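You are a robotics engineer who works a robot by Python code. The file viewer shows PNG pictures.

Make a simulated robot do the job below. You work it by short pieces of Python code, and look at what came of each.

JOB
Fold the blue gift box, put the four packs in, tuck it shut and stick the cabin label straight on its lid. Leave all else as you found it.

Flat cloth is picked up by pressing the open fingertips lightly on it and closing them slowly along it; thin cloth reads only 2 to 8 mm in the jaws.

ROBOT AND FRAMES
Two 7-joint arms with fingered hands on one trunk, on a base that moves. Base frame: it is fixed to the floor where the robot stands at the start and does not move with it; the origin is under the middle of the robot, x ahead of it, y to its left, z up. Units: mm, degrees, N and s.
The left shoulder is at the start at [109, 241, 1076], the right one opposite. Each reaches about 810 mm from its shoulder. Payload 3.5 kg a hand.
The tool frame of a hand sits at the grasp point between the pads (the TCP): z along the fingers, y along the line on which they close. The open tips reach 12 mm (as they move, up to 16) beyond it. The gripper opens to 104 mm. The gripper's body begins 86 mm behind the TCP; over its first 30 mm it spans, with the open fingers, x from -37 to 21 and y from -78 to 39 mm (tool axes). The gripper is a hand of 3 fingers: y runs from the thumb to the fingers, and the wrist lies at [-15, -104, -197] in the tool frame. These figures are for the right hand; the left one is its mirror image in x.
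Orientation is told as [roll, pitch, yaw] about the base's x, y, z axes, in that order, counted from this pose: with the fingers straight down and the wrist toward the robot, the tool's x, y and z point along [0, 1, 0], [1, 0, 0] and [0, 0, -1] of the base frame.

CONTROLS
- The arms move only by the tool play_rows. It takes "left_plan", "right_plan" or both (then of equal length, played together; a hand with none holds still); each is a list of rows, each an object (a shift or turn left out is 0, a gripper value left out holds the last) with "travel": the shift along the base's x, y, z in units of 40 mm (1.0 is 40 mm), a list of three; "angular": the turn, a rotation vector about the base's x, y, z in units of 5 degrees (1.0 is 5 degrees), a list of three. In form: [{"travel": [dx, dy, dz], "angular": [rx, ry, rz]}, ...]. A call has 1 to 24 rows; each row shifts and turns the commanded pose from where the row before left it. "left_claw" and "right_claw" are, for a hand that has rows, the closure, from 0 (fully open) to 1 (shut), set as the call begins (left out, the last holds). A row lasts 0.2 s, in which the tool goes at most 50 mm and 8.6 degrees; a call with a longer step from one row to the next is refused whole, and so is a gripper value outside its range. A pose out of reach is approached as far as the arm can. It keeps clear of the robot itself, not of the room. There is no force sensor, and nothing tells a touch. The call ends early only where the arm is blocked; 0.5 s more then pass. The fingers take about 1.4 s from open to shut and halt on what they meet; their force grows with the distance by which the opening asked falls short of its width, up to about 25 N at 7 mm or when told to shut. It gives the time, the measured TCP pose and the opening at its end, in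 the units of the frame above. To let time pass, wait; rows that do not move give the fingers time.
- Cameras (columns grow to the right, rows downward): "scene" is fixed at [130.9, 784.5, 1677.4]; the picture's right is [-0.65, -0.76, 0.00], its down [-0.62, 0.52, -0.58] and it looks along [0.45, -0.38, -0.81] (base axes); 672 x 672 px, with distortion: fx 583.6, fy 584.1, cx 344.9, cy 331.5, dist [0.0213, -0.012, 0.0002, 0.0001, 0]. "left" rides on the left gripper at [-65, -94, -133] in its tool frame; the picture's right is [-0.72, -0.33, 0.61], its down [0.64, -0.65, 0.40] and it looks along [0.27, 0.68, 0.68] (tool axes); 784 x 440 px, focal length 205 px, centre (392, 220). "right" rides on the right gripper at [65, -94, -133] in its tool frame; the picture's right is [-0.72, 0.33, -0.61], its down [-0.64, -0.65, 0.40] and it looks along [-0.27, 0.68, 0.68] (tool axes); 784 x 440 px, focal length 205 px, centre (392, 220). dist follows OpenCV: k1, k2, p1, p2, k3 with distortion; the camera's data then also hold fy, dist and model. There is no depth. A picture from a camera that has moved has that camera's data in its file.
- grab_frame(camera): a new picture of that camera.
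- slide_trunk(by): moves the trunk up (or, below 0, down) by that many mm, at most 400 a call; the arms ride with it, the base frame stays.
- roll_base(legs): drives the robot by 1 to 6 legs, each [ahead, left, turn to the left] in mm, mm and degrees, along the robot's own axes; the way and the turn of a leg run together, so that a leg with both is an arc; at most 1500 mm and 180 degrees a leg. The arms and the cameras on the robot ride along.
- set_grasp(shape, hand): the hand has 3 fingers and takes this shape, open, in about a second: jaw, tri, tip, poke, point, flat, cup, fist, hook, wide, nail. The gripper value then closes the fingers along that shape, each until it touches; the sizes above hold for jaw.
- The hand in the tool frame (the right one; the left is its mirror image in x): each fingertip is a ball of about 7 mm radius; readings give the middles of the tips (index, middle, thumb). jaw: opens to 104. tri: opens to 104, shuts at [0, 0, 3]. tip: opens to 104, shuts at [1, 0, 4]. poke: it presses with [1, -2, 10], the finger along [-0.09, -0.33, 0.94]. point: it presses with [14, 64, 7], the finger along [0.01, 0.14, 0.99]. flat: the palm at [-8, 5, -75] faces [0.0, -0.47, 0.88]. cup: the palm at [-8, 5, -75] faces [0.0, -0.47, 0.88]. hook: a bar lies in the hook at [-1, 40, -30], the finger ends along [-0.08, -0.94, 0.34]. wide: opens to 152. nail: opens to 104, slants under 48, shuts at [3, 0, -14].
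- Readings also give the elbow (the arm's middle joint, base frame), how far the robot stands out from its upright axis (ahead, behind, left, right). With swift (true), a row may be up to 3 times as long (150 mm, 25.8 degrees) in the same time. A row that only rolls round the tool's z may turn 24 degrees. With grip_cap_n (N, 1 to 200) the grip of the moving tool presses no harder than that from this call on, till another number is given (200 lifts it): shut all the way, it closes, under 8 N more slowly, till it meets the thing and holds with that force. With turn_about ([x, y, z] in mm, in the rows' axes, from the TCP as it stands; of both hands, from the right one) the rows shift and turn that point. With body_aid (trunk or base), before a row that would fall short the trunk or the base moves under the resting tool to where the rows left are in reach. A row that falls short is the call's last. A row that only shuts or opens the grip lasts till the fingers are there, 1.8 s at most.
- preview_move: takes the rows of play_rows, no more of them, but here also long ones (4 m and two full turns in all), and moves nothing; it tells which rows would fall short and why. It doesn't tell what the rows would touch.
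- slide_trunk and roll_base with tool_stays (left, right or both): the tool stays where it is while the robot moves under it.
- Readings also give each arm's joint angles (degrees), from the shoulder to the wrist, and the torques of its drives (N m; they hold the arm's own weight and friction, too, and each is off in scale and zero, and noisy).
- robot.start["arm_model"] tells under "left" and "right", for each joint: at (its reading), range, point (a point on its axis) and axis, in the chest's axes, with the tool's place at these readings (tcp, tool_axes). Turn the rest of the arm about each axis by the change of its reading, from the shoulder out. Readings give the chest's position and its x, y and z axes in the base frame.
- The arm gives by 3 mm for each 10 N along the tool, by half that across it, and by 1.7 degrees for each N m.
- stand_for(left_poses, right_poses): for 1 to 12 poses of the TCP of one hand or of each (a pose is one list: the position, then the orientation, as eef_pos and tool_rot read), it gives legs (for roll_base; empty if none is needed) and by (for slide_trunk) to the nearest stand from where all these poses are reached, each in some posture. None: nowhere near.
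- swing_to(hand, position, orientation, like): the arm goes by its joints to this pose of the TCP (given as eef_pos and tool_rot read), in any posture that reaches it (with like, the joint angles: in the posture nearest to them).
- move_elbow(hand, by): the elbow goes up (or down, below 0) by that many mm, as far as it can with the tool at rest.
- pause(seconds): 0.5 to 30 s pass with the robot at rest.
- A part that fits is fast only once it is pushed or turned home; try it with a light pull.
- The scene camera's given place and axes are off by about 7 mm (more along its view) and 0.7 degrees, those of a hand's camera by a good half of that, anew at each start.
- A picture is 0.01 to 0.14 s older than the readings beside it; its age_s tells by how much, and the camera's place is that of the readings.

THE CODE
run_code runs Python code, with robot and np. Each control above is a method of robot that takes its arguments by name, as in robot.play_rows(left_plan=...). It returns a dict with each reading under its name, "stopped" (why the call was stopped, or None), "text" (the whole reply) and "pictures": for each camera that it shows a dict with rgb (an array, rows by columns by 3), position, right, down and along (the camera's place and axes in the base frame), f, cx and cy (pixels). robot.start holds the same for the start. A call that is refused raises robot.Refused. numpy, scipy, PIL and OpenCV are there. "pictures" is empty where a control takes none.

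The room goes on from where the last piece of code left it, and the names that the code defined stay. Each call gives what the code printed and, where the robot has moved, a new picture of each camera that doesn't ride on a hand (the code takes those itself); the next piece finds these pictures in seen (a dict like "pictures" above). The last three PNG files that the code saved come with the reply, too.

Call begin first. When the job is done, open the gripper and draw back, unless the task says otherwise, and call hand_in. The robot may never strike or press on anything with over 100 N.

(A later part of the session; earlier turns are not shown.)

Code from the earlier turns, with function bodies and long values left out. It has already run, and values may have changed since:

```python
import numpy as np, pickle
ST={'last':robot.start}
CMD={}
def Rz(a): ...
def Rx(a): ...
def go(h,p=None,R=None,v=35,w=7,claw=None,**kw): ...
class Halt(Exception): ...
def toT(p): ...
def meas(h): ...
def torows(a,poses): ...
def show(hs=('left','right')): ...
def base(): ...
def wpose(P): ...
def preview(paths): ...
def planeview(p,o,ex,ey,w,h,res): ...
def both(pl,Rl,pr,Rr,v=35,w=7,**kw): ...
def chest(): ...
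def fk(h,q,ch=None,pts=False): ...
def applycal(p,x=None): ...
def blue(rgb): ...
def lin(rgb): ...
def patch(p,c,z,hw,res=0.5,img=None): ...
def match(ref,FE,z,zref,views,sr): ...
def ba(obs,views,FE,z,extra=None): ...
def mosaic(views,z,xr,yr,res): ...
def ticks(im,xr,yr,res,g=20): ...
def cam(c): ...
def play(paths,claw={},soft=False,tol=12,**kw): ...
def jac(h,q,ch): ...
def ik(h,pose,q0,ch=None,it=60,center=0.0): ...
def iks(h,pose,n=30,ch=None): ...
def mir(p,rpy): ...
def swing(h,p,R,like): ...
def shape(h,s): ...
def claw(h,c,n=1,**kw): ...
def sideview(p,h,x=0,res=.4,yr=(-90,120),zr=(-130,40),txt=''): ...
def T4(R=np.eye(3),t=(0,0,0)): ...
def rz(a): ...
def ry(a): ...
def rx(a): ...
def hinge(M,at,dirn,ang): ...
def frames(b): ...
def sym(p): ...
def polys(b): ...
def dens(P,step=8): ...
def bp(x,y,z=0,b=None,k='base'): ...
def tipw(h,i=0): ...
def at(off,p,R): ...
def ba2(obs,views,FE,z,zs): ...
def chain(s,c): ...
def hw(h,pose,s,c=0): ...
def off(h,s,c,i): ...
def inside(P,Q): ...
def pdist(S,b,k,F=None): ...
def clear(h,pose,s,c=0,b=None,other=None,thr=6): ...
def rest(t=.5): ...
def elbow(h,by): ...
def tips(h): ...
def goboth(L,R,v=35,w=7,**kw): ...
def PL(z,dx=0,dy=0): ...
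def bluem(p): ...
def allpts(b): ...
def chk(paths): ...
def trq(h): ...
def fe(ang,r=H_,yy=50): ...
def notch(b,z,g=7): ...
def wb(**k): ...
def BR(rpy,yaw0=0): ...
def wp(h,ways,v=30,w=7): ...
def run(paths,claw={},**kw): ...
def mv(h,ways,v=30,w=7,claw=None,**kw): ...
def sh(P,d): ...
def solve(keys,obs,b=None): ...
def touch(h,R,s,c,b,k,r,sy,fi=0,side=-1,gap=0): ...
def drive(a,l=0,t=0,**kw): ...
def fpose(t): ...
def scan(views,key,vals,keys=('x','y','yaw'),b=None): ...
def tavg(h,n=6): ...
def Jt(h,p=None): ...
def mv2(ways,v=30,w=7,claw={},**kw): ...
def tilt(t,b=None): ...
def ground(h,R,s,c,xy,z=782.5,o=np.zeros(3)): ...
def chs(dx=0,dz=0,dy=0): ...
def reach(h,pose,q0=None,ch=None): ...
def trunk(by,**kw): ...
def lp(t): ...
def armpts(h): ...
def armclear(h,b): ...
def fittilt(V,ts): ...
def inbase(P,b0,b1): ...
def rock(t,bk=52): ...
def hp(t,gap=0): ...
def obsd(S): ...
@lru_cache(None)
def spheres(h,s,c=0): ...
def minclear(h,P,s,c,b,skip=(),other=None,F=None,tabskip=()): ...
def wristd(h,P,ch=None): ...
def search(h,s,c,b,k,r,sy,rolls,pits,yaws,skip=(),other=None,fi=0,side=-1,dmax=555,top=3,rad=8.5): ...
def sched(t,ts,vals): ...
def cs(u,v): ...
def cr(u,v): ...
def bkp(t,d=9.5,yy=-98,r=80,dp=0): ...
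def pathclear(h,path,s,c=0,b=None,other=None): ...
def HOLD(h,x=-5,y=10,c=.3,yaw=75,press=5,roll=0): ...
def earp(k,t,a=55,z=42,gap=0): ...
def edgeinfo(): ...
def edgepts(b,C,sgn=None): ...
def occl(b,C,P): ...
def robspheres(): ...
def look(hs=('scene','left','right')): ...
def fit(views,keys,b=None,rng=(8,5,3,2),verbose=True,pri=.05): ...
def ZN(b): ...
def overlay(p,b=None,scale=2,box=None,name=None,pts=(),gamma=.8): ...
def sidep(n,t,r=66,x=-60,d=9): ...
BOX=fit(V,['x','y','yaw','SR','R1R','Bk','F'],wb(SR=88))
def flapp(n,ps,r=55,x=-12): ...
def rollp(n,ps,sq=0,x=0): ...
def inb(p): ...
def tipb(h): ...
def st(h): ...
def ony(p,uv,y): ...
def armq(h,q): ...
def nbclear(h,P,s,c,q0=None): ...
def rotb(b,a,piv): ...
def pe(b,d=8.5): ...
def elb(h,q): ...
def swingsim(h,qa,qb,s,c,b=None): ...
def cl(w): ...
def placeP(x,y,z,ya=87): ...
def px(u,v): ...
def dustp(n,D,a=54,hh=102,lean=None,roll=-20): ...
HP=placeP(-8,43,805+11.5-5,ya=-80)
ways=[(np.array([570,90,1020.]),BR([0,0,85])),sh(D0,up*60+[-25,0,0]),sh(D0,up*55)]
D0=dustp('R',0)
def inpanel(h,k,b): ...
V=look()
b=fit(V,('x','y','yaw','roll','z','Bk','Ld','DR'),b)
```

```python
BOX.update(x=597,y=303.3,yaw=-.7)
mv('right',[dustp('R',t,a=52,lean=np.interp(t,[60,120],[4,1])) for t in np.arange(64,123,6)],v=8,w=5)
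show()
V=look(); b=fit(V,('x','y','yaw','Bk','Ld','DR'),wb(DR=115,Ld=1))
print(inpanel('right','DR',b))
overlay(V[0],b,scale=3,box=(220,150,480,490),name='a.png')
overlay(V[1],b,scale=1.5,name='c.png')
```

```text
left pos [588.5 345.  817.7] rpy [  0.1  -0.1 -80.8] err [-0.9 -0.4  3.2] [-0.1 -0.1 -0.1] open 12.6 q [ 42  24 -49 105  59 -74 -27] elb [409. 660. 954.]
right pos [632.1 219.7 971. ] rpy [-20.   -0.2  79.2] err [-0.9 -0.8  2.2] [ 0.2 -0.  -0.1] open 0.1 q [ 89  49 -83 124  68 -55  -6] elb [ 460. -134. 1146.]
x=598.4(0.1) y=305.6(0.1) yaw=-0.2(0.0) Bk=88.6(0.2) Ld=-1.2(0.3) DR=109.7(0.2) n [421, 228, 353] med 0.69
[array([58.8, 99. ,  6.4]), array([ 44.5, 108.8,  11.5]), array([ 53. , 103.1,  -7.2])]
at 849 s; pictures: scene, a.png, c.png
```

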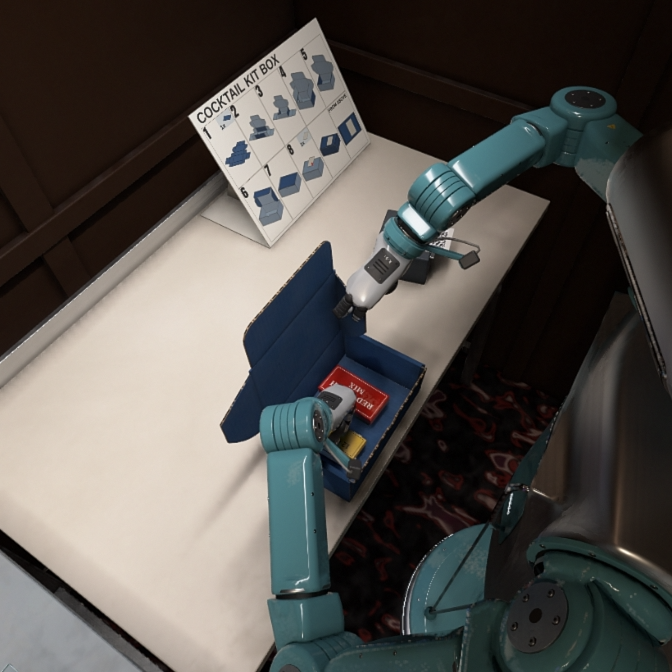

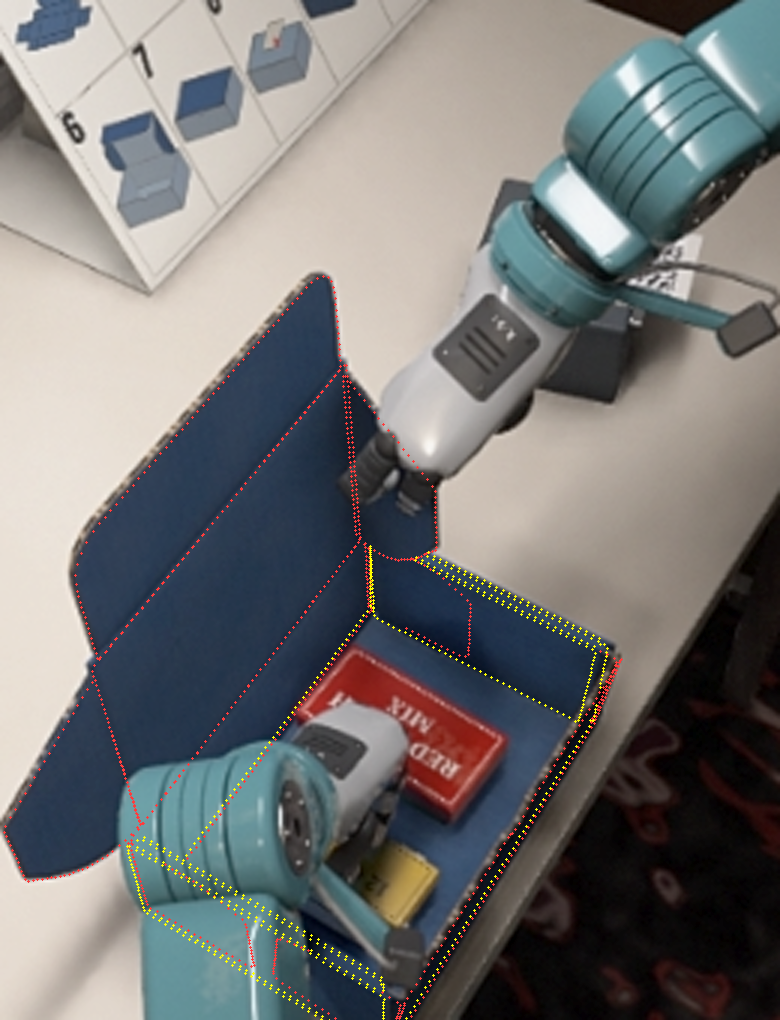

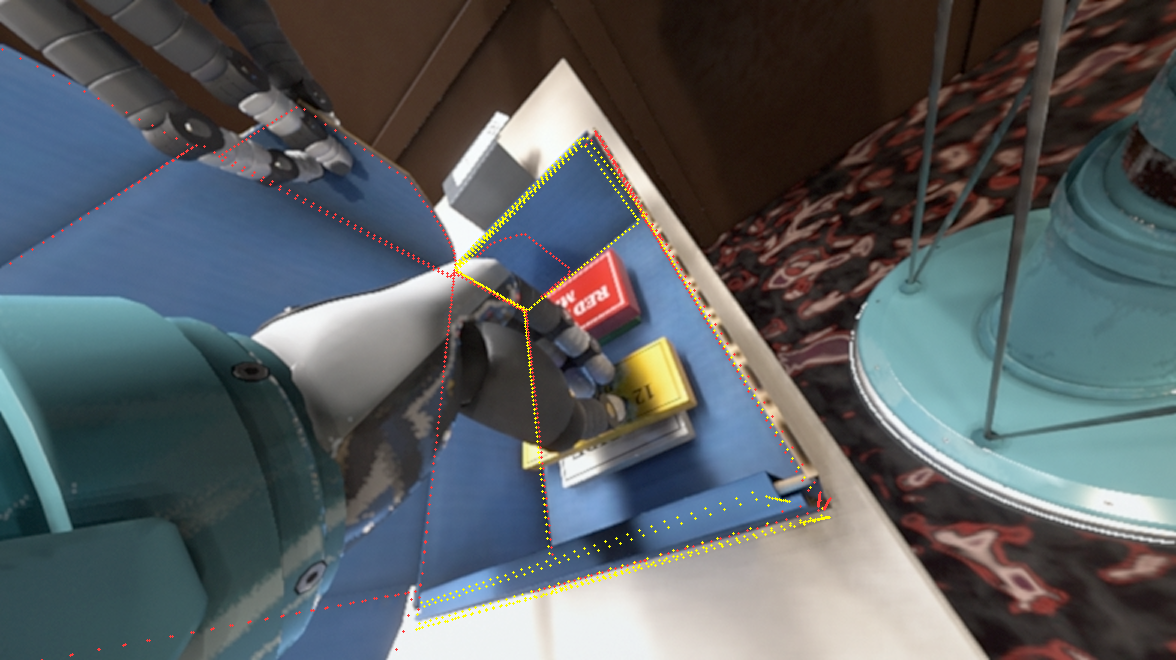

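```python
mv('right',[dustp('R',t,a=52,lean=1.5) for t in (123,127,131)],v=6,w=5)
V=look(); b=fit(V,('x','y','yaw','Bk','Ld','DR'),wb(DR=122,Ld=1,y=305))
rest(4)
mv('right',[dustp('R',t,a=53,lean=1) for t in (120,110,100)],v=8,w=5)
claw('right',.72,grip_cap_n=200); rest(.5)
P=CMD['right']; up=-P[1][:,2]
mv('right',[sh(P,up*55),sh(P,up*60+[-40,-60,0])],v=20)
rest(2)
V=look(); b=fit(V,('x','y','yaw','Bk','Ld','DR'),wb(DR=95))
overlay(V[0],b,scale=3,box=(220,150,480,490),name='a.png')
overlay(V[1],b,scale=1.5,name='c.png')
overlay(V[2],b,scale=1.5,name='b.png')
```

```text
x=598.6(0.1) y=305.6(0.1) yaw=-0.1(0.0) Bk=87.8(0.3) Ld=-0.3(0.4) DR=119.7(0.3) n [426, 218, 355] med 0.65
x=597.7(0.1) y=305.3(0.1) yaw=-0.5(0.0) Bk=87.6(0.2) Ld=0.2(0.3) DR=90.2(0.3) n [443, 246, 328] med 0.69
at 861 s; pictures: scene, a.png, c.png, b.png
```

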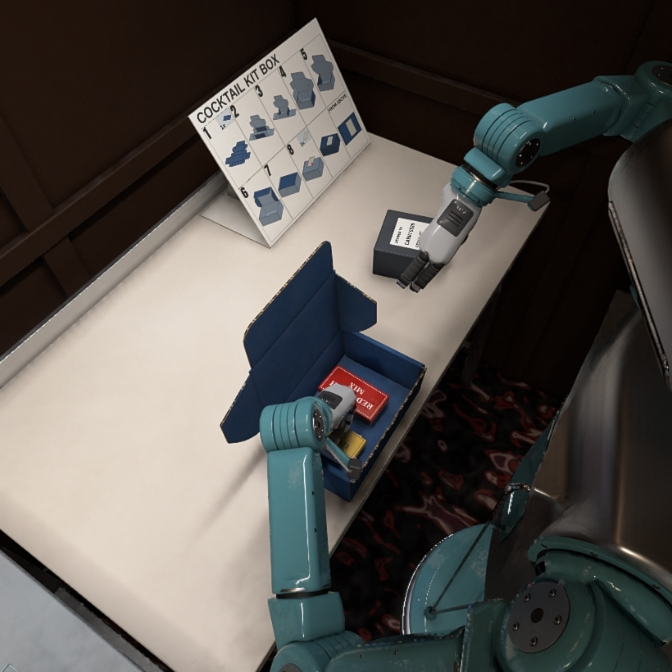

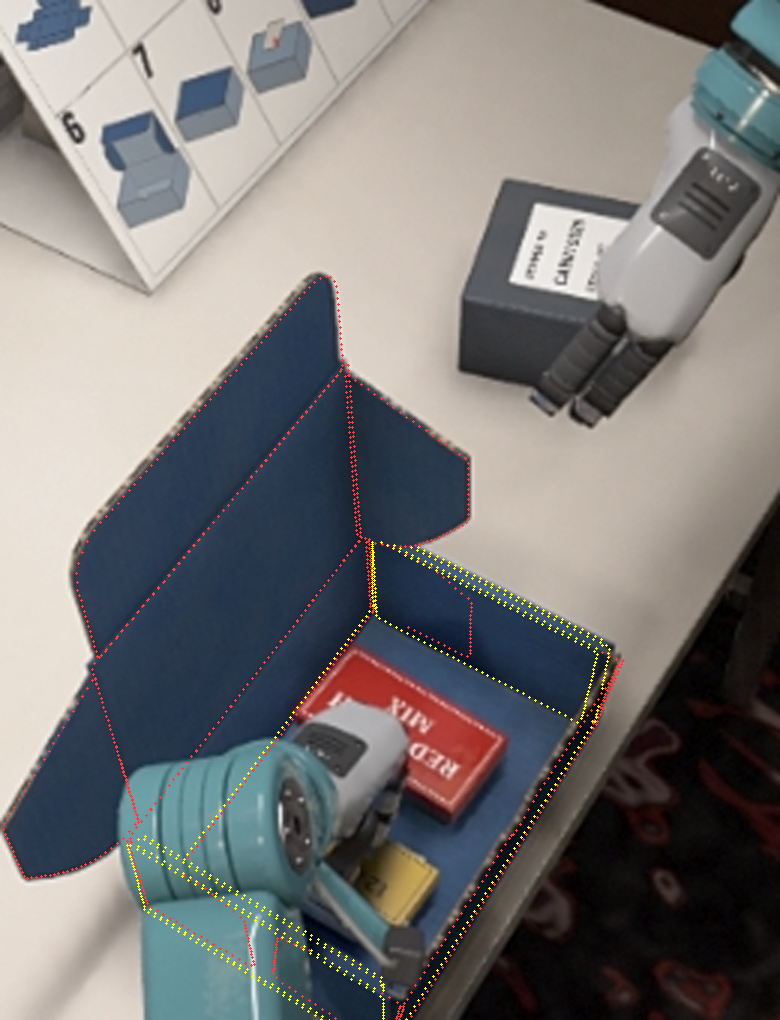

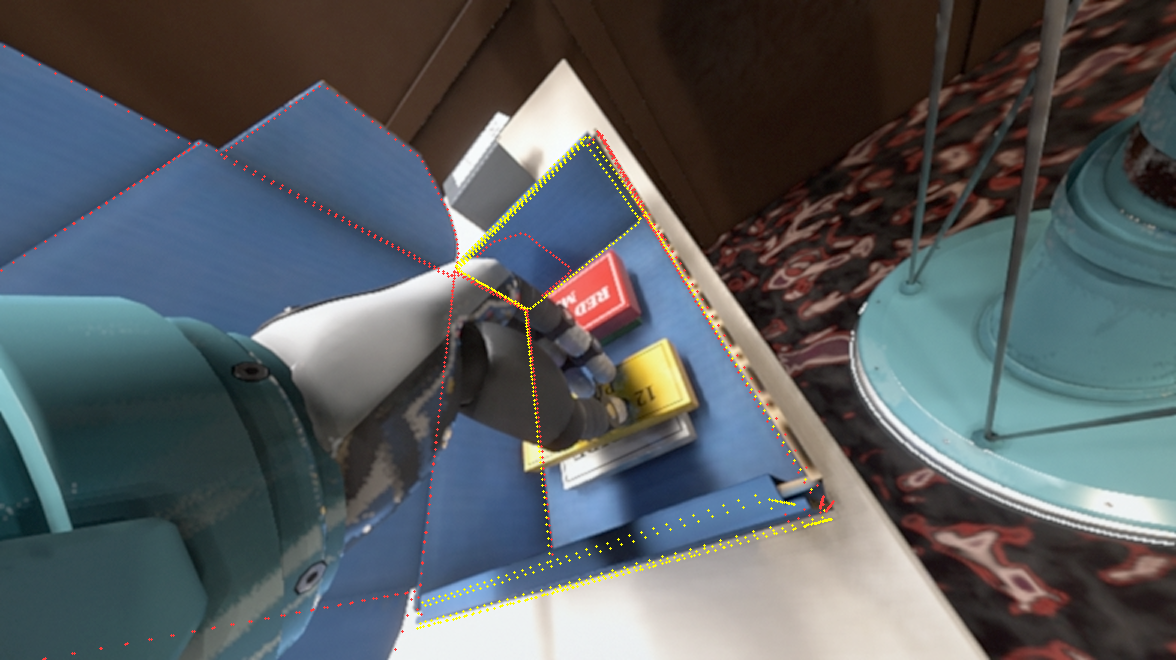

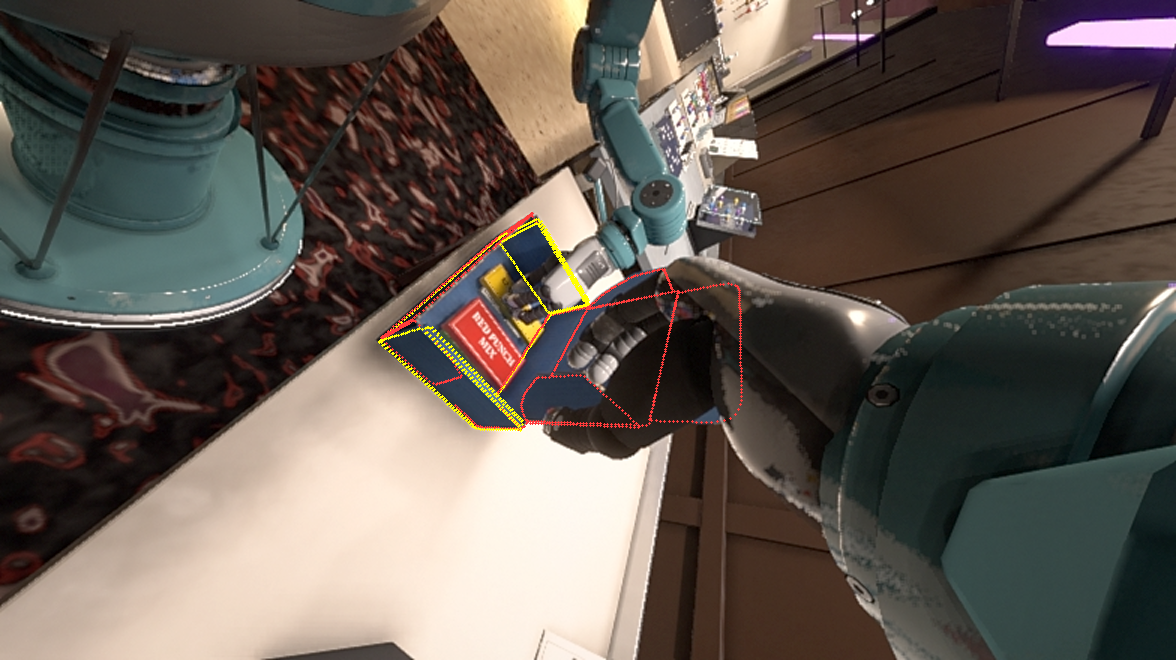

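```python
BOX.update(x=597.7,y=305.3,yaw=-.5,Bk=87.3,Ld=.4,DR=90)
P=dustp('R',90,a=53,lean=0); up=-P[1][:,2]
mv('right',[sh(P,up*55),P],v=15)
claw('right',1,grip_cap_n=12); rest(.5)
mv('right',[dustp('R',t,a=52,lean=1) for t in (98,106,114,122,127,132)],v=7,w=5)
V=look(); b=fit(V,('x','y','yaw','Bk','Ld','DR'),wb(DR=123,Ld=1))
rest(3.5)
mv('right',[dustp('R',t,a=53,lean=1) for t in (120,110,101)],v=8,w=5)
claw('right',.72,grip_cap_n=200); rest(.5)
P=CMD['right']; up=-P[1][:,2]
mv('right',[sh(P,up*55),sh(P,up*50+[-90,-20,0])],v=20)
rest(1)
V=look(); b=fit(V,('x','y','yaw','Bk','Ld','DR'),wb(DR=95))
overlay(V[0],b,scale=3,box=(220,150,480,490),name='a.png')
overlay(V[2],b,scale=1.5,name='b.png')
```

```text
x=598.8(0.1) y=305.0(0.1) yaw=0.0(0.0) Bk=87.3(0.2) Ld=0.6(0.3) DR=126.5(0.2) n [434, 296, 333] med 0.64
right hand would fall short: row 8 (row 8: joint 4 at its end (1 is at the shoulder); short by 9.0 mm and 0.0 degrees; the last pose is in reach with the trunk moved by 50.0 mm; with body_aid the robot looks for a place from which the rows are in reach)
right fingertips at the last pose, as now bent (base frame): [[428.0, 355.0, 1010.0], [444.0, 360.0, 1016.0], [447.0, 315.0, 1013.0]]
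Traceback (most recent call last):
  File "code134", line 11, in <module>
    mv('right',[sh(P,up*55),sh(P,up*50+[-90,-20,0])],v=20)
    ~~^^^^^^^^^^^^^^^^^^^^^^^^^^^^^^^^^^^^^^^^^^^^^^^^^^^^
  File "code35", line 10, in mv
    def mv(h,ways,v=30,w=7,claw=None,**kw): return run({h:wp(h,ways,v,w)},{h:claw},**kw)
                                                   ~~~^^^^^^^^^^^^^^^^^^^^^^^^^^^^^^^^^^
  File "code35", line 8, in run
    if t!='ok': print(t); raise Halt('preview')
                          ^^^^^^^^^^^^^^^^^^^^^
Halt: preview
at 876 s; pictures: scene
```

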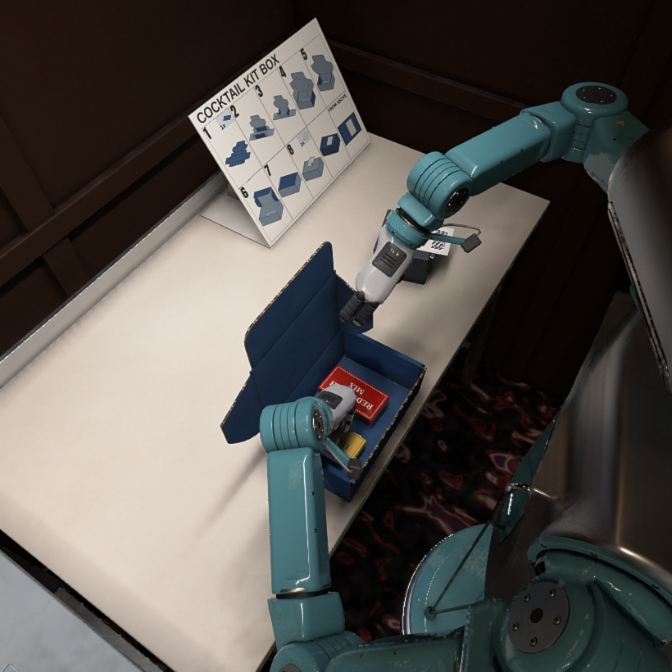

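```python
mv('right',[sh(P,up*55),(P[0]+up*50+[-50,0,0],BR([0,0,65]))],v=20)
rest(1)
V=look(); b=fit(V,('x','y','yaw','Bk','Ld','DR'),wb(DR=95))
BOX.update(DR=b['DR'])
overlay(V[0],b,scale=3,box=(220,150,480,490),name='a.png')
overlay(V[2],b,scale=1.5,name='b.png')
for x in (-15,-25):
  for ya in (45,55,65,75):
    H=placeP(x,-38,811.7+11.5,ya=ya); print(x,ya,clear('right',H,'jaw',.9,thr=40),'|',clear('right',H,'jaw',.9,wb(Ld=8),thr=20),round(wristd('right',H)))
```

```text
x=597.7(0.1) y=306.0(0.1) yaw=-0.3(0.0) Bk=87.4(0.3) Ld=0.9(0.4) DR=95.1(0.4) n [431, 272, 262] med 0.63
-15 45 base:indextip/30.8 F:thumb1/34.9 DR:wrist/22.5 table:indextip/32.9 | DR:wrist/8.9 340
-15 55 base:indextip/30.8 F:thumb1/38.5 DR:wrist/12.1 R1R:thumb1/39.2 R2R:thumb1/39.2 table:indextip/32.9 | DR:wrist/-1.6 349
-15 65 base:indextip/30.8 DR:wrist/1.3 R1R:thumb1/36.0 R2R:thumb1/36.0 table:indextip/32.9 | DR:wrist/-12.4 362
-15 75 base:indextip/30.8 FR:thumb1/39.4 DR:wrist/-9.7 SR:thumb1/39.9 R1R:thumb1/33.5 R2R:thumb1/33.5 table:indextip/32.9 | DR:wrist/-23.3 376
-25 45 base:indextip/30.8 F:thumb1/25.1 DR:wrist/32.4 table:indextip/32.9 | DR:wrist/18.7 331
-25 55 base:indextip/30.8 F:thumb1/28.6 DR:wrist/22.1 R1R:thumb1/39.2 R2R:thumb1/39.2 table:indextip/32.9 | DR:wrist/8.3 341
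-25 65 base:indextip/30.8 F:thumb1/32.9 DR:wrist/11.3 R1R:thumb1/36.0 R2R:thumb1/36.0 table:indextip/32.9 | DR:wrist/-2.4 353
-25 75 base:indextip/30.8 F:thumb1/37.6 FR:thumb1/38.4 DR:wrist/0.3 SR:thumb1/39.9 R1R:thumb1/33.5 R2R:thumb1/33.5 table:indextip/32.9 | DR:wrist/-13.4 368
at 879 s; pictures: scene, a.png, b.png
```

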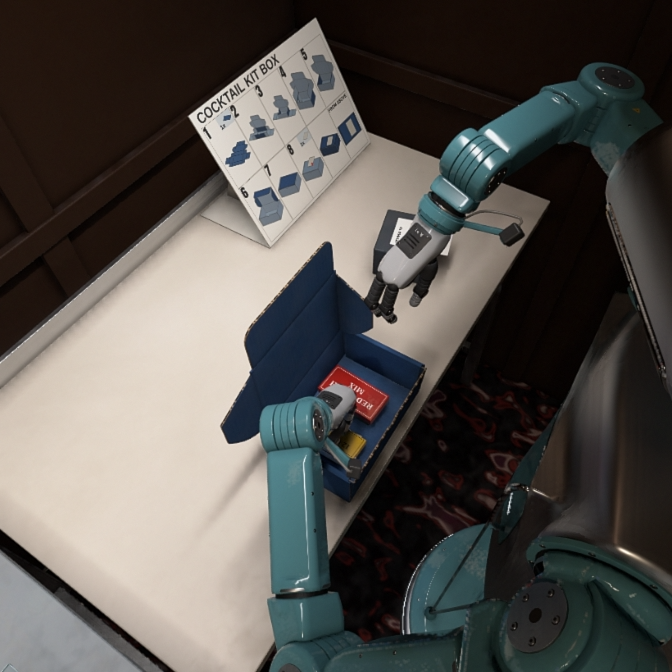

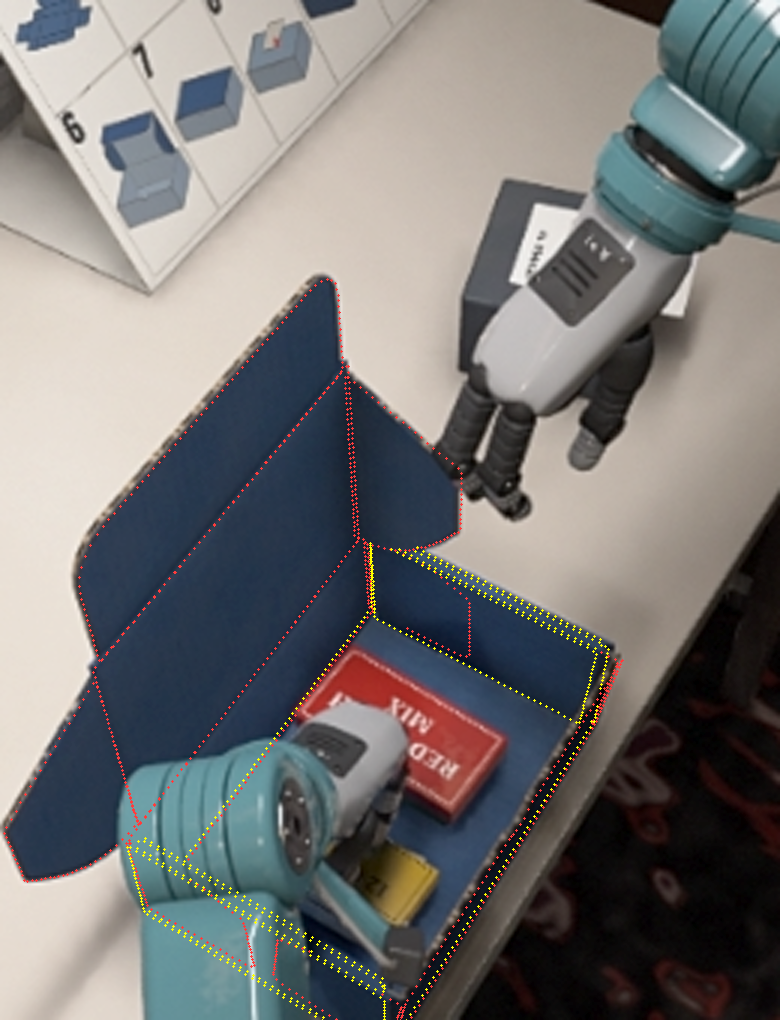

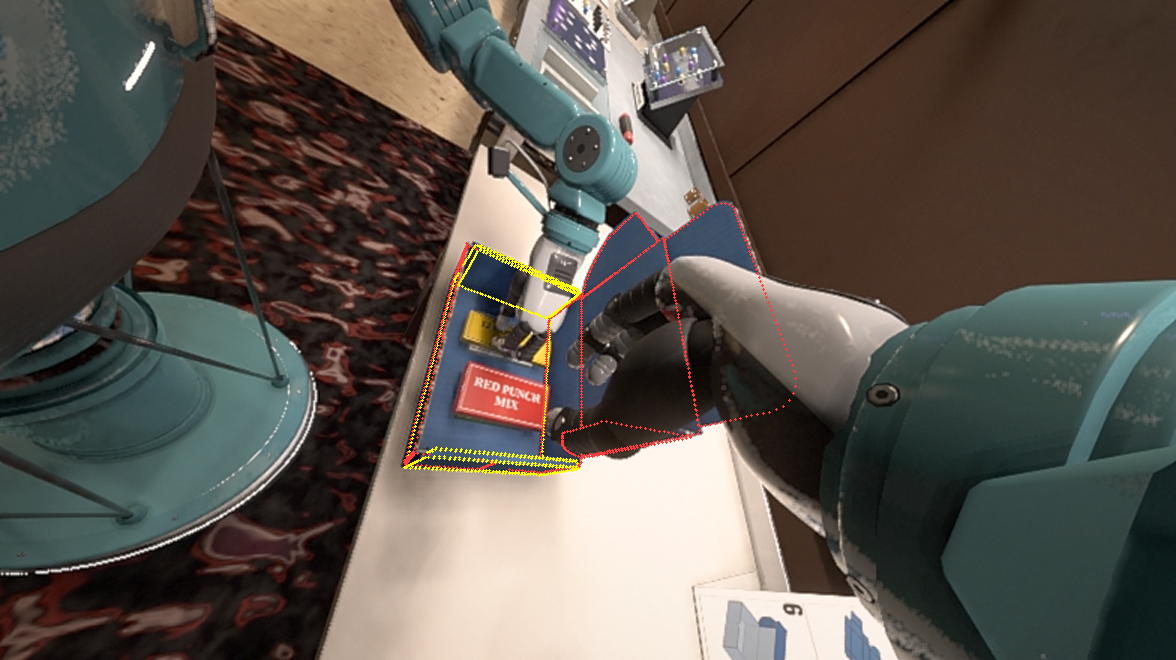

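```python
BOX.update(y=305.5,yaw=-.4)
P=CMD['left']
D0=dustp('L',0); up=-D0[1][:,2]
ways=[sh(P,(0,0,20)),sh(P,(-5,0,110)),(np.array([575,500,1000.]),BR([0,0,-95])),(D0[0]+up*60+[-60,20,0],Rz(25)@D0[1]),sh(D0,up*55)]
path=wp('left',ways); print(pathclear('left',path,'jaw',.8,other=hw('right',CMD['right'],'jaw',.7)),chk({'left':wp('left',ways+[D0]+[dustp('L',t) for t in range(10,133,10)])}))
mv('left',ways[:3]); 
HP=placeP(-20,-38,811.7+13-4,ya=40)
w2=[sh(HP,(-10,-10,150)),sh(HP,(0,0,100)),sh(HP,(0,0,18))]
print(pathclear('right',wp('right',w2),'jaw',.9,other=hw('left',CMD['left'],'jaw',.9)))
mv('right',w2,claw=.9); mv('right',[HP],v=6); show(['right'])
oth=hw('right',HP,'jaw',.9)
for t in (60,90,132): print(clear('left',dustp('L',t),'jaw',.97,wb(DL=t),other=oth,thr=20))
mv('left',ways[3:],claw=.7)
V=look(); b=fit(V,('x','y','yaw','Bk','Ld','DL'),BOX)
overlay(V[0],b,scale=3,box=(200,200,460,540),name='a.png')
overlay(V[1],b,scale=1.5,name='b.png'); show()
```

```text
(29.6, 'DL:thumbtip', 22) ok
(33.0, 'DR:wrist', 8)
right pos [578.5 269.5 825.4] rpy [ 0.1 -0.2 39.7] err [1.  1.9 4.7] [ 0.2 -0.1  0.1] open 8.1 q [ 73  36 -96 122  30 -61  59] elb [ 475.  -84. 1068.]
DL:thumbtip/-7.5
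DL:thumbtip/-3.8
Ld:middle2/18.6 DL:indextip/-5.4
x=596.9(0.1) y=304.4(0.1) yaw=-0.4(0.1) Bk=88.1(0.3) Ld=-0.2(0.4) DL=0.1(0.3) n [476, 390, 248] med 0.7
left pos [ 676.6  485.8 1018.4] rpy [  20.1   -0.3 -168.4] err [-3.3  0.3 -1.3] [-0.2  0.3  0. ] open 31.7 q [  91   27  -68   60  117 -116 -132] elb [ 519.  669. 1153.]
right pos [580.8 269.1 824.3] rpy [ 0.  -0.4 39.6] err [3.4 1.4 3.6] [ 0.3 -0.3  0. ] open 10.4 q [ 73  37 -96 122  30 -60  59] elb [ 475.  -84. 1068.]
at 889 s; pictures: scene, a.png, b.png
```

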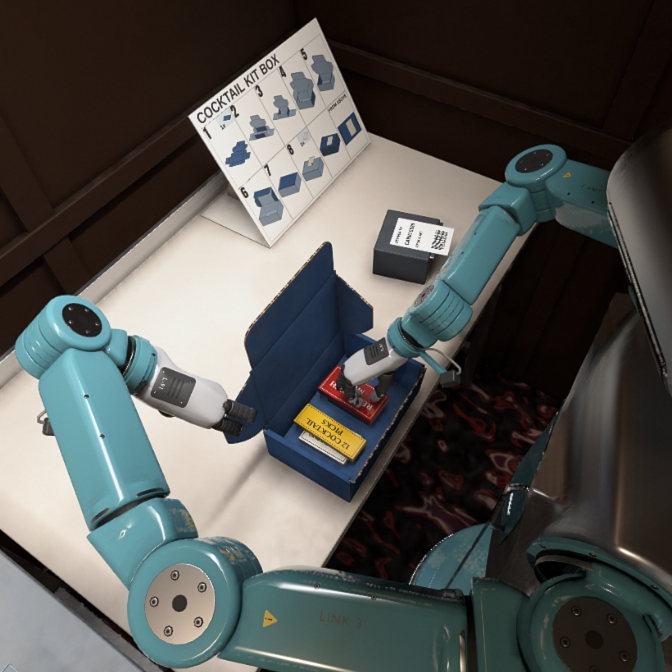

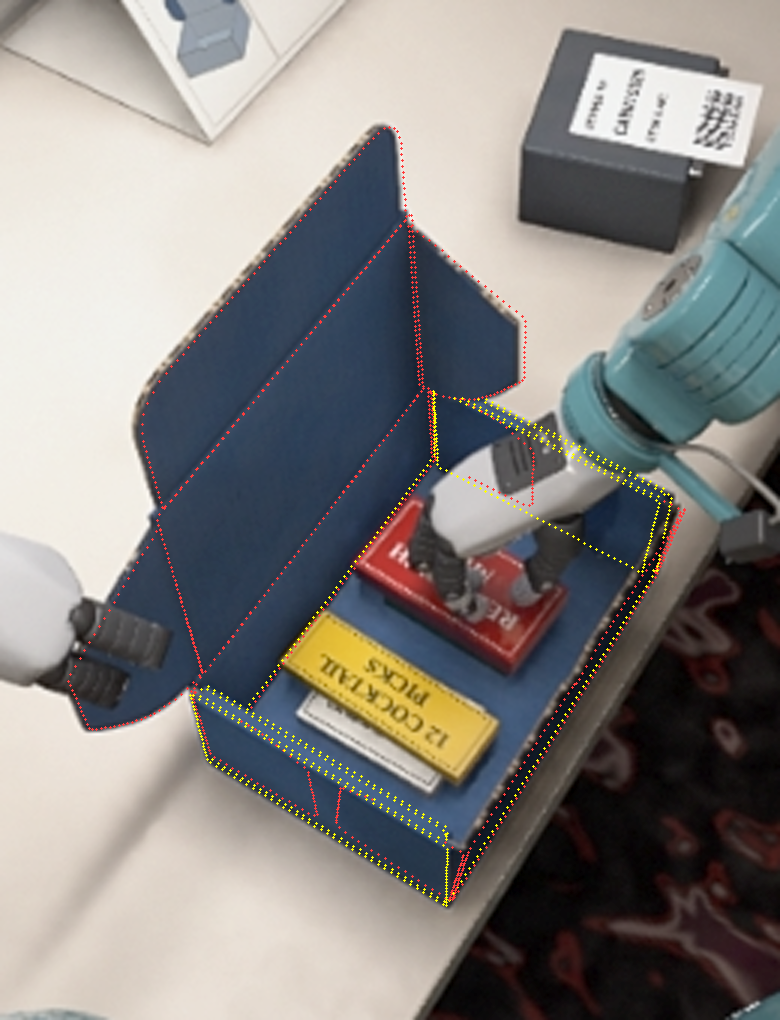

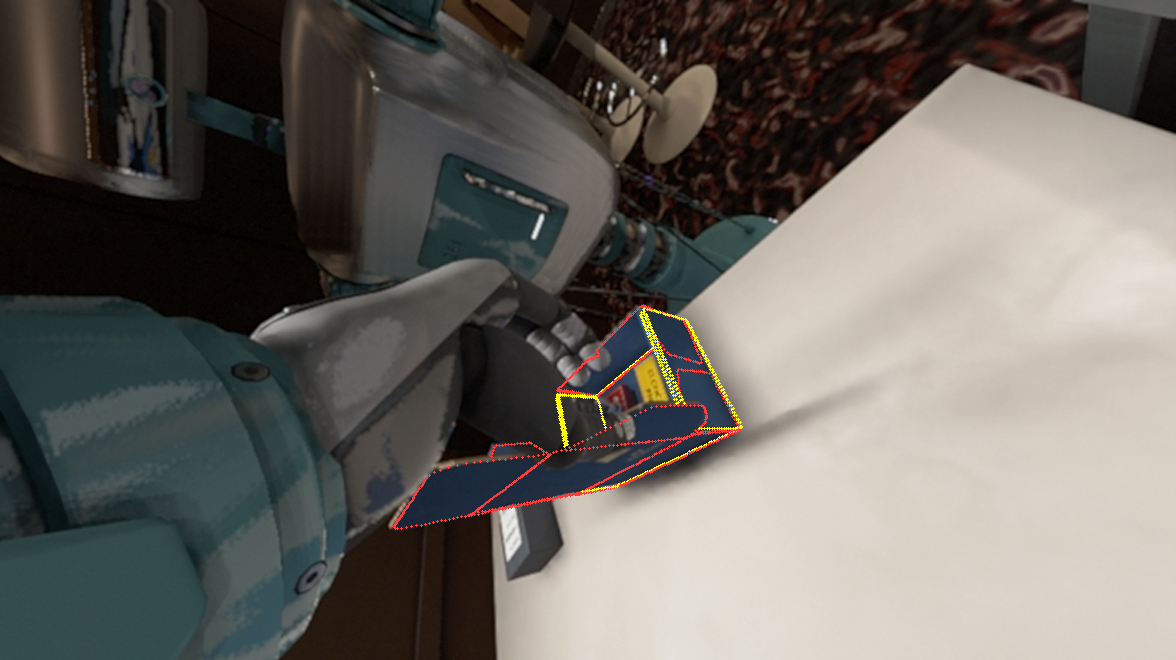

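```python
mv('right',[sh(CMD['right'],(0,0,-1.5))],v=4)
BOX.update(x=597.3,y=305,Bk=87.6,Ld=.3)
D0=dustp('L',0); D0=(D0[0],Rz(5)@D0[1])
mv('left',[D0],v=12)
print(inpanel('left','DL',BOX))
claw('left',1,grip_cap_n=12); rest(.5)
print(inpanel('left','DL',BOX))
mv('left',[dustp('L',t,lean=np.interp(t,[0,12,45,80],[0,7,8,3])) for t in np.arange(6,67,6)],v=8,w=5)
show()
V=look(); b=fit(V,('x','y','yaw','Bk','Ld','DL'),wb(DL=55,Ld=5))
print(inpanel('left','DL',b))
overlay(V[0],b,scale=3,box=(200,200,460,540),name='a.png')
overlay(V[2],b,scale=1.5,name='c.png')
```

```text
[array([ 53.7, -98.6,  23.7]), array([  36.8, -103.7,   21. ]), array([  59.6, -102.7,  -20.3])]
[array([  56.8, -101.2,    6.3]), array([  41.7, -105.2,    5.7]), array([  55.7, -104. ,   -6.3])]
left pos [620.  435.8 963.8] rpy [  20.2    0.  -117.4] err [-3.3  1.5 -1.7] [-0.1 -0.2 -0.2] open 3.4 q [ 82  50 -74 109 107 -64 -72] elb [ 443.  766. 1128.]
right pos [579.5 267.8 825. ] rpy [-0.   0.2 39.7] err [2.1 0.2 5.8] [-0.1  0.2  0.1] open 10.8 q [ 74  36 -96 122  31 -61  59] elb [ 475.  -87. 1071.]
x=597.4(0.1) y=304.2(0.1) yaw=0.0(0.0) Bk=91.1(0.2) Ld=1.8(0.3) DL=51.7(0.8) n [419, 225, 256] med 0.6
[array([ 57.4, -98.9,  15.3]), array([  41.5, -103.1,   12.9]), array([  54.9, -101.2,    1.3])]
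at 898 s; pictures: scene, a.png, c.png
```

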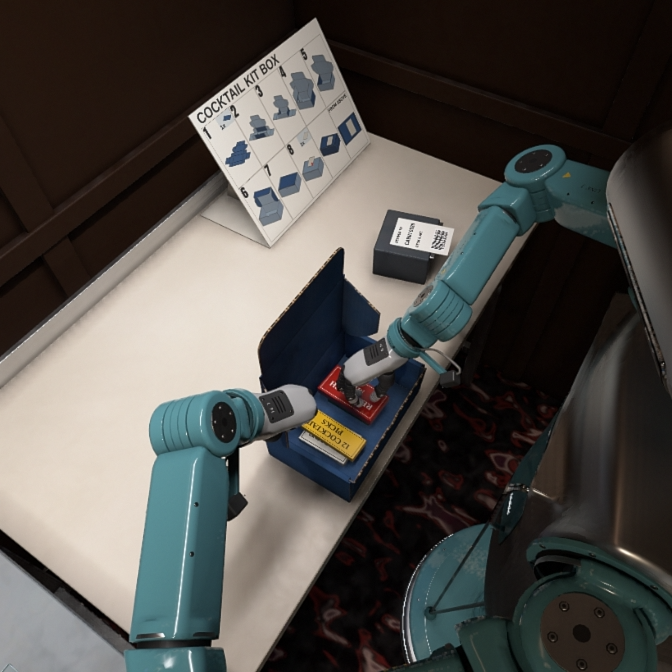

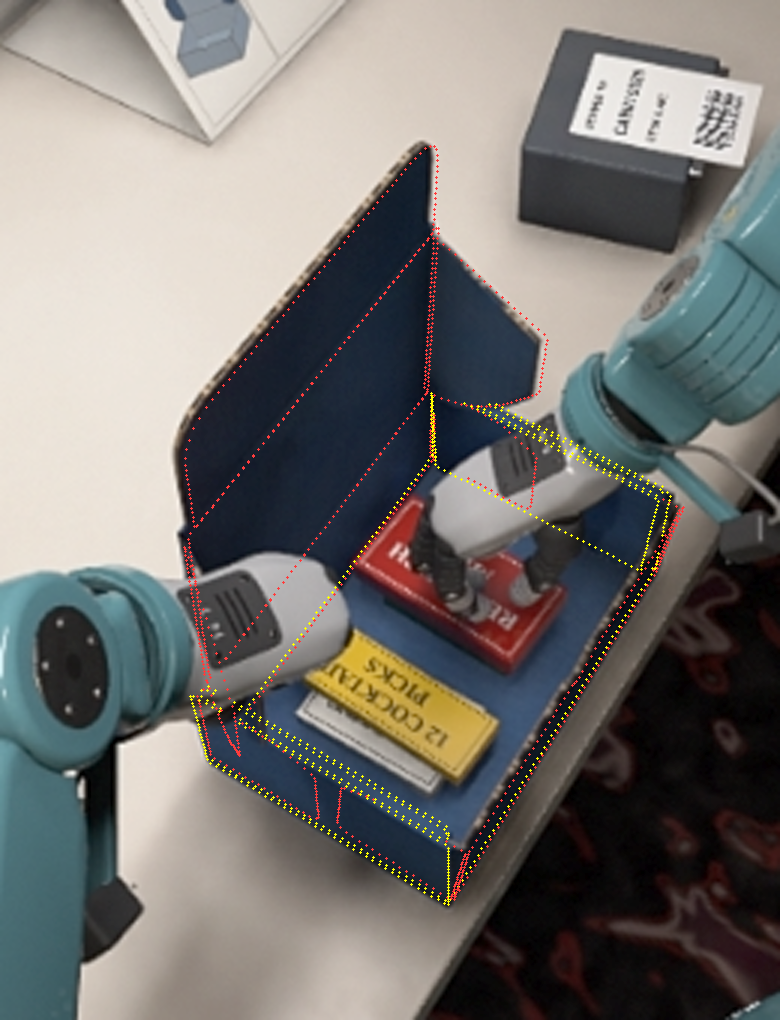

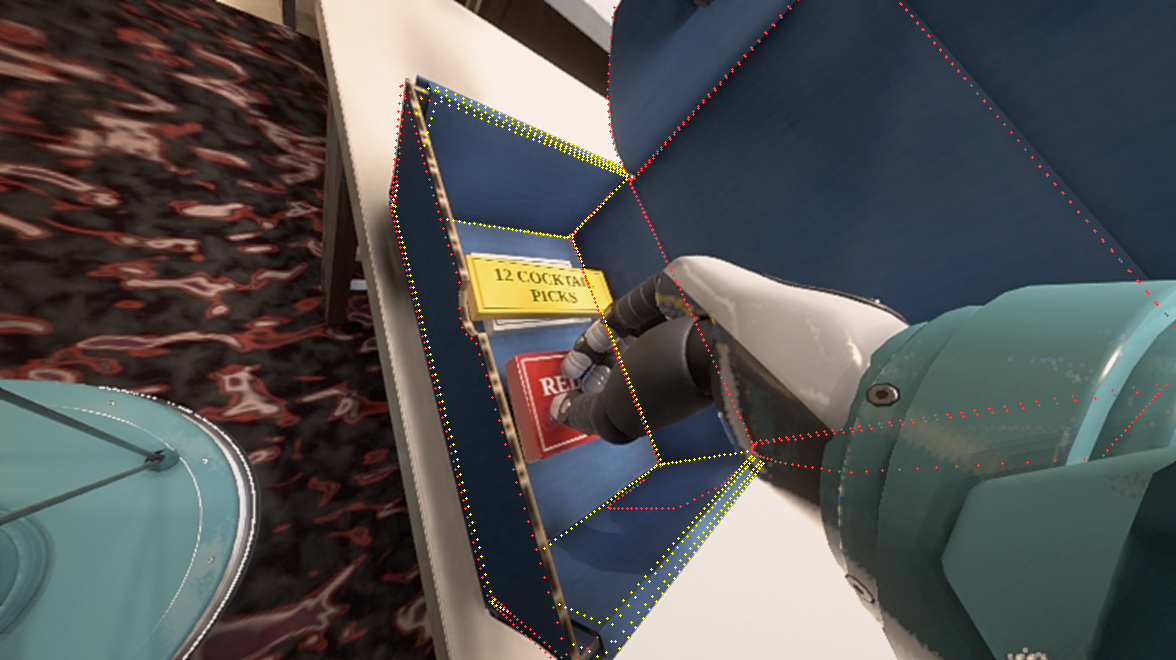

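```python
mv('left',[dustp('L',t,a=54,lean=np.interp(t,[66,120],[4,1])) for t in np.arange(72,127,6)],v=8,w=5)
def Dfrom(h,k,b):
    p=inpanel(h,k,dict(b,**{k:0})); m=(p[0]+p[2])/2; return np.degrees(np.arctan2(m[2],m[0])),np.hypot(m[0],m[2])
V=look(); b=fit(V,('x','y','yaw','Bk','Ld','DL'),wb(DL=120,Ld=1)); d=Dfrom('left','DL',b); print(d)
t=126+float(np.clip(125.5-d[0],-2,10)); print(t)
mv('left',[dustp('L',t,a=54,lean=1)],v=5,w=5); print(Dfrom('left','DL',b))
rest(4)
mv('left',[dustp('L',t,a=54,lean=1) for t in (120,110,100)],v=8,w=5)
claw('left',.72,grip_cap_n=200); rest(.5)
P=CMD['left']; up=-P[1][:,2]
mv('left',[sh(P,up*55),(P[0]+up*50+[-50,50,0],BR([0,0,-75]))],v=20)
rest(1)
V=look(); b=fit(V,('x','y','yaw','Bk','Ld','DL','DR'),wb(DL=95))
overlay(V[0],b,scale=3,box=(200,200,460,540),name='a.png')
overlay(V[1],b,scale=1.5,name='b.png')
overlay(V[2],b,scale=1.5,name='c.png')
```

```text
x=598.1(0.1) y=303.9(0.1) yaw=-0.1(0.0) Bk=86.9(0.3) Ld=2.9(0.5) DL=119.0(0.2) n [343, 361, 236] med 0.64
(np.float64(120.7877203091354), np.float64(58.60991810265563))
130.7122796908646
(np.float64(123.94827730798853), np.float64(58.46599438990155))
x=597.6(0.1) y=303.8(0.1) yaw=-0.1(0.0) Bk=85.4(0.5) Ld=4.5(0.6) DL=90.4(0.5) DR=97.2(0.7) n [358, 256, 265] med 0.57
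at 912 s; pictures: scene, a.png, b.png, c.png
```

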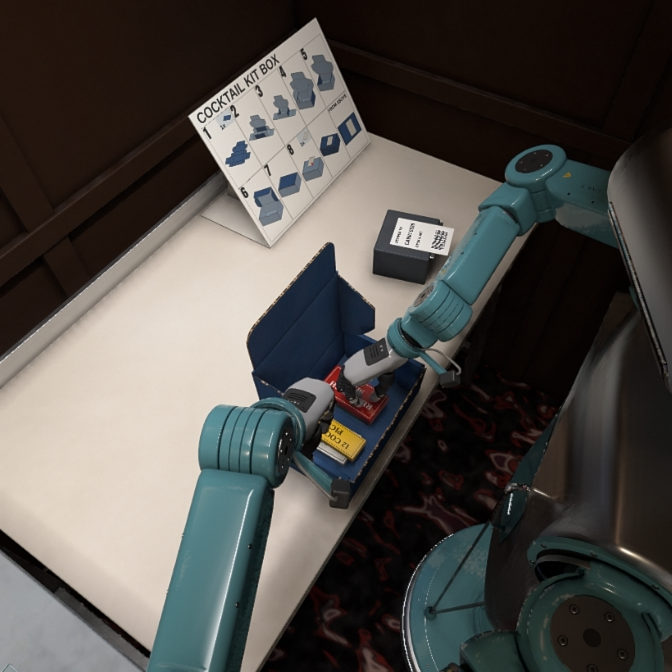

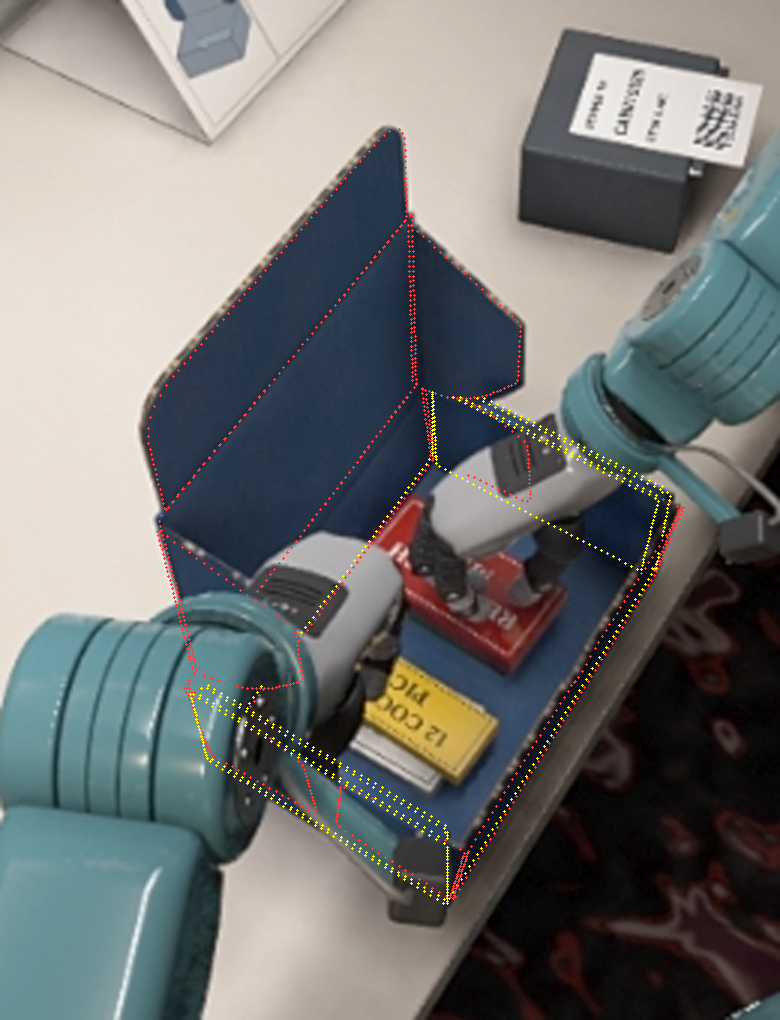

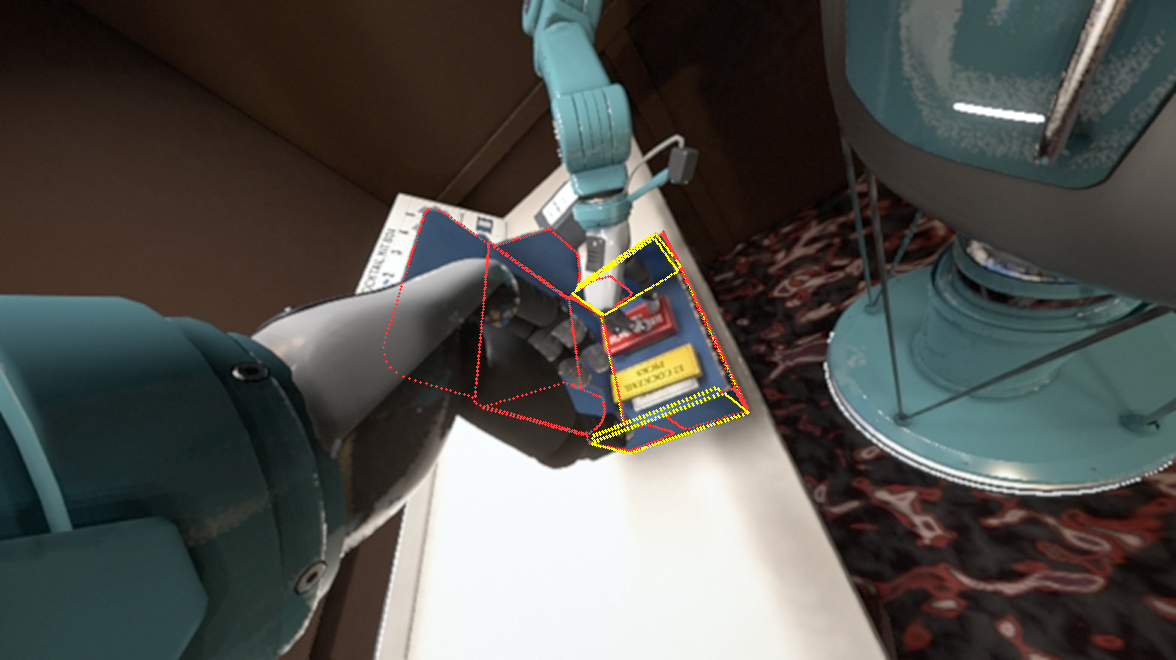

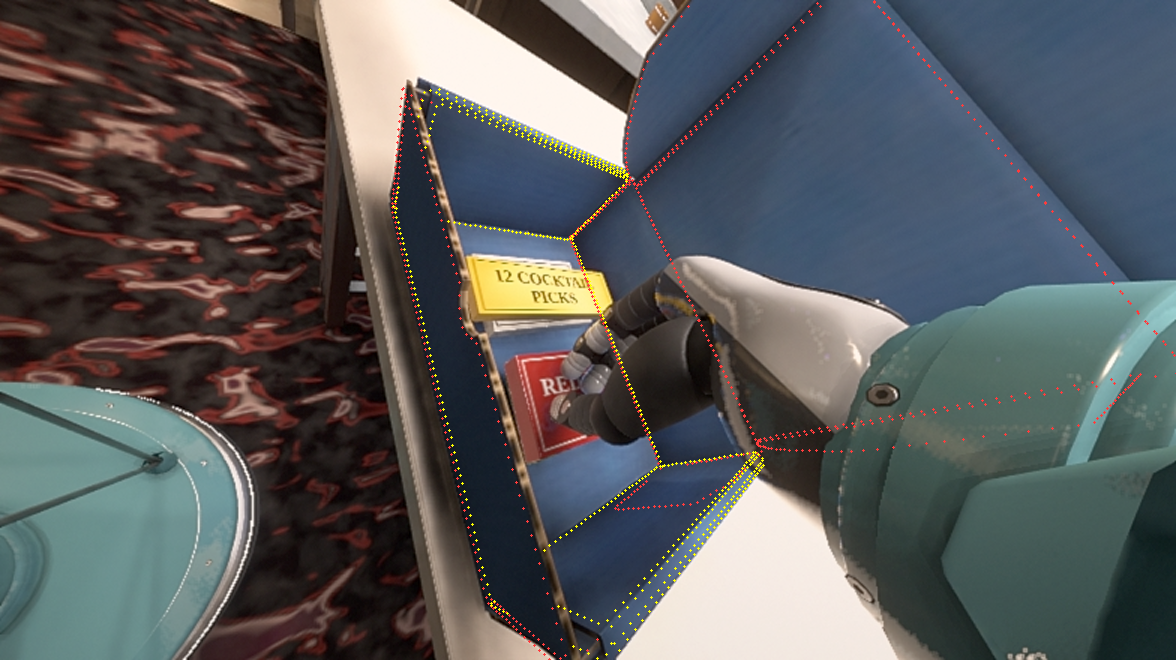

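```python
mv('left',[(np.array([520,570,960.]),BR([0,0,-55]))])
V=look(); b=fit(V,('x','y','yaw','Bk','Ld','DL','DR'),wb(DL=93,DR=96,Ld=2))
overlay(V[0],b,scale=4,box=(220,230,440,510),name='a.png')
overlay(V[1],b,scale=3,box=(250,60,550,340),name='b.png')
```

```text
x=597.5(0.1) y=305.1(0.1) yaw=-0.0(0.0) Bk=89.4(0.2) Ld=-0.9(0.3) DL=93.7(0.3) DR=99.7(0.4) n [597, 492, 235] med 0.62
at 914 s; pictures: scene, a.png, b.png
```

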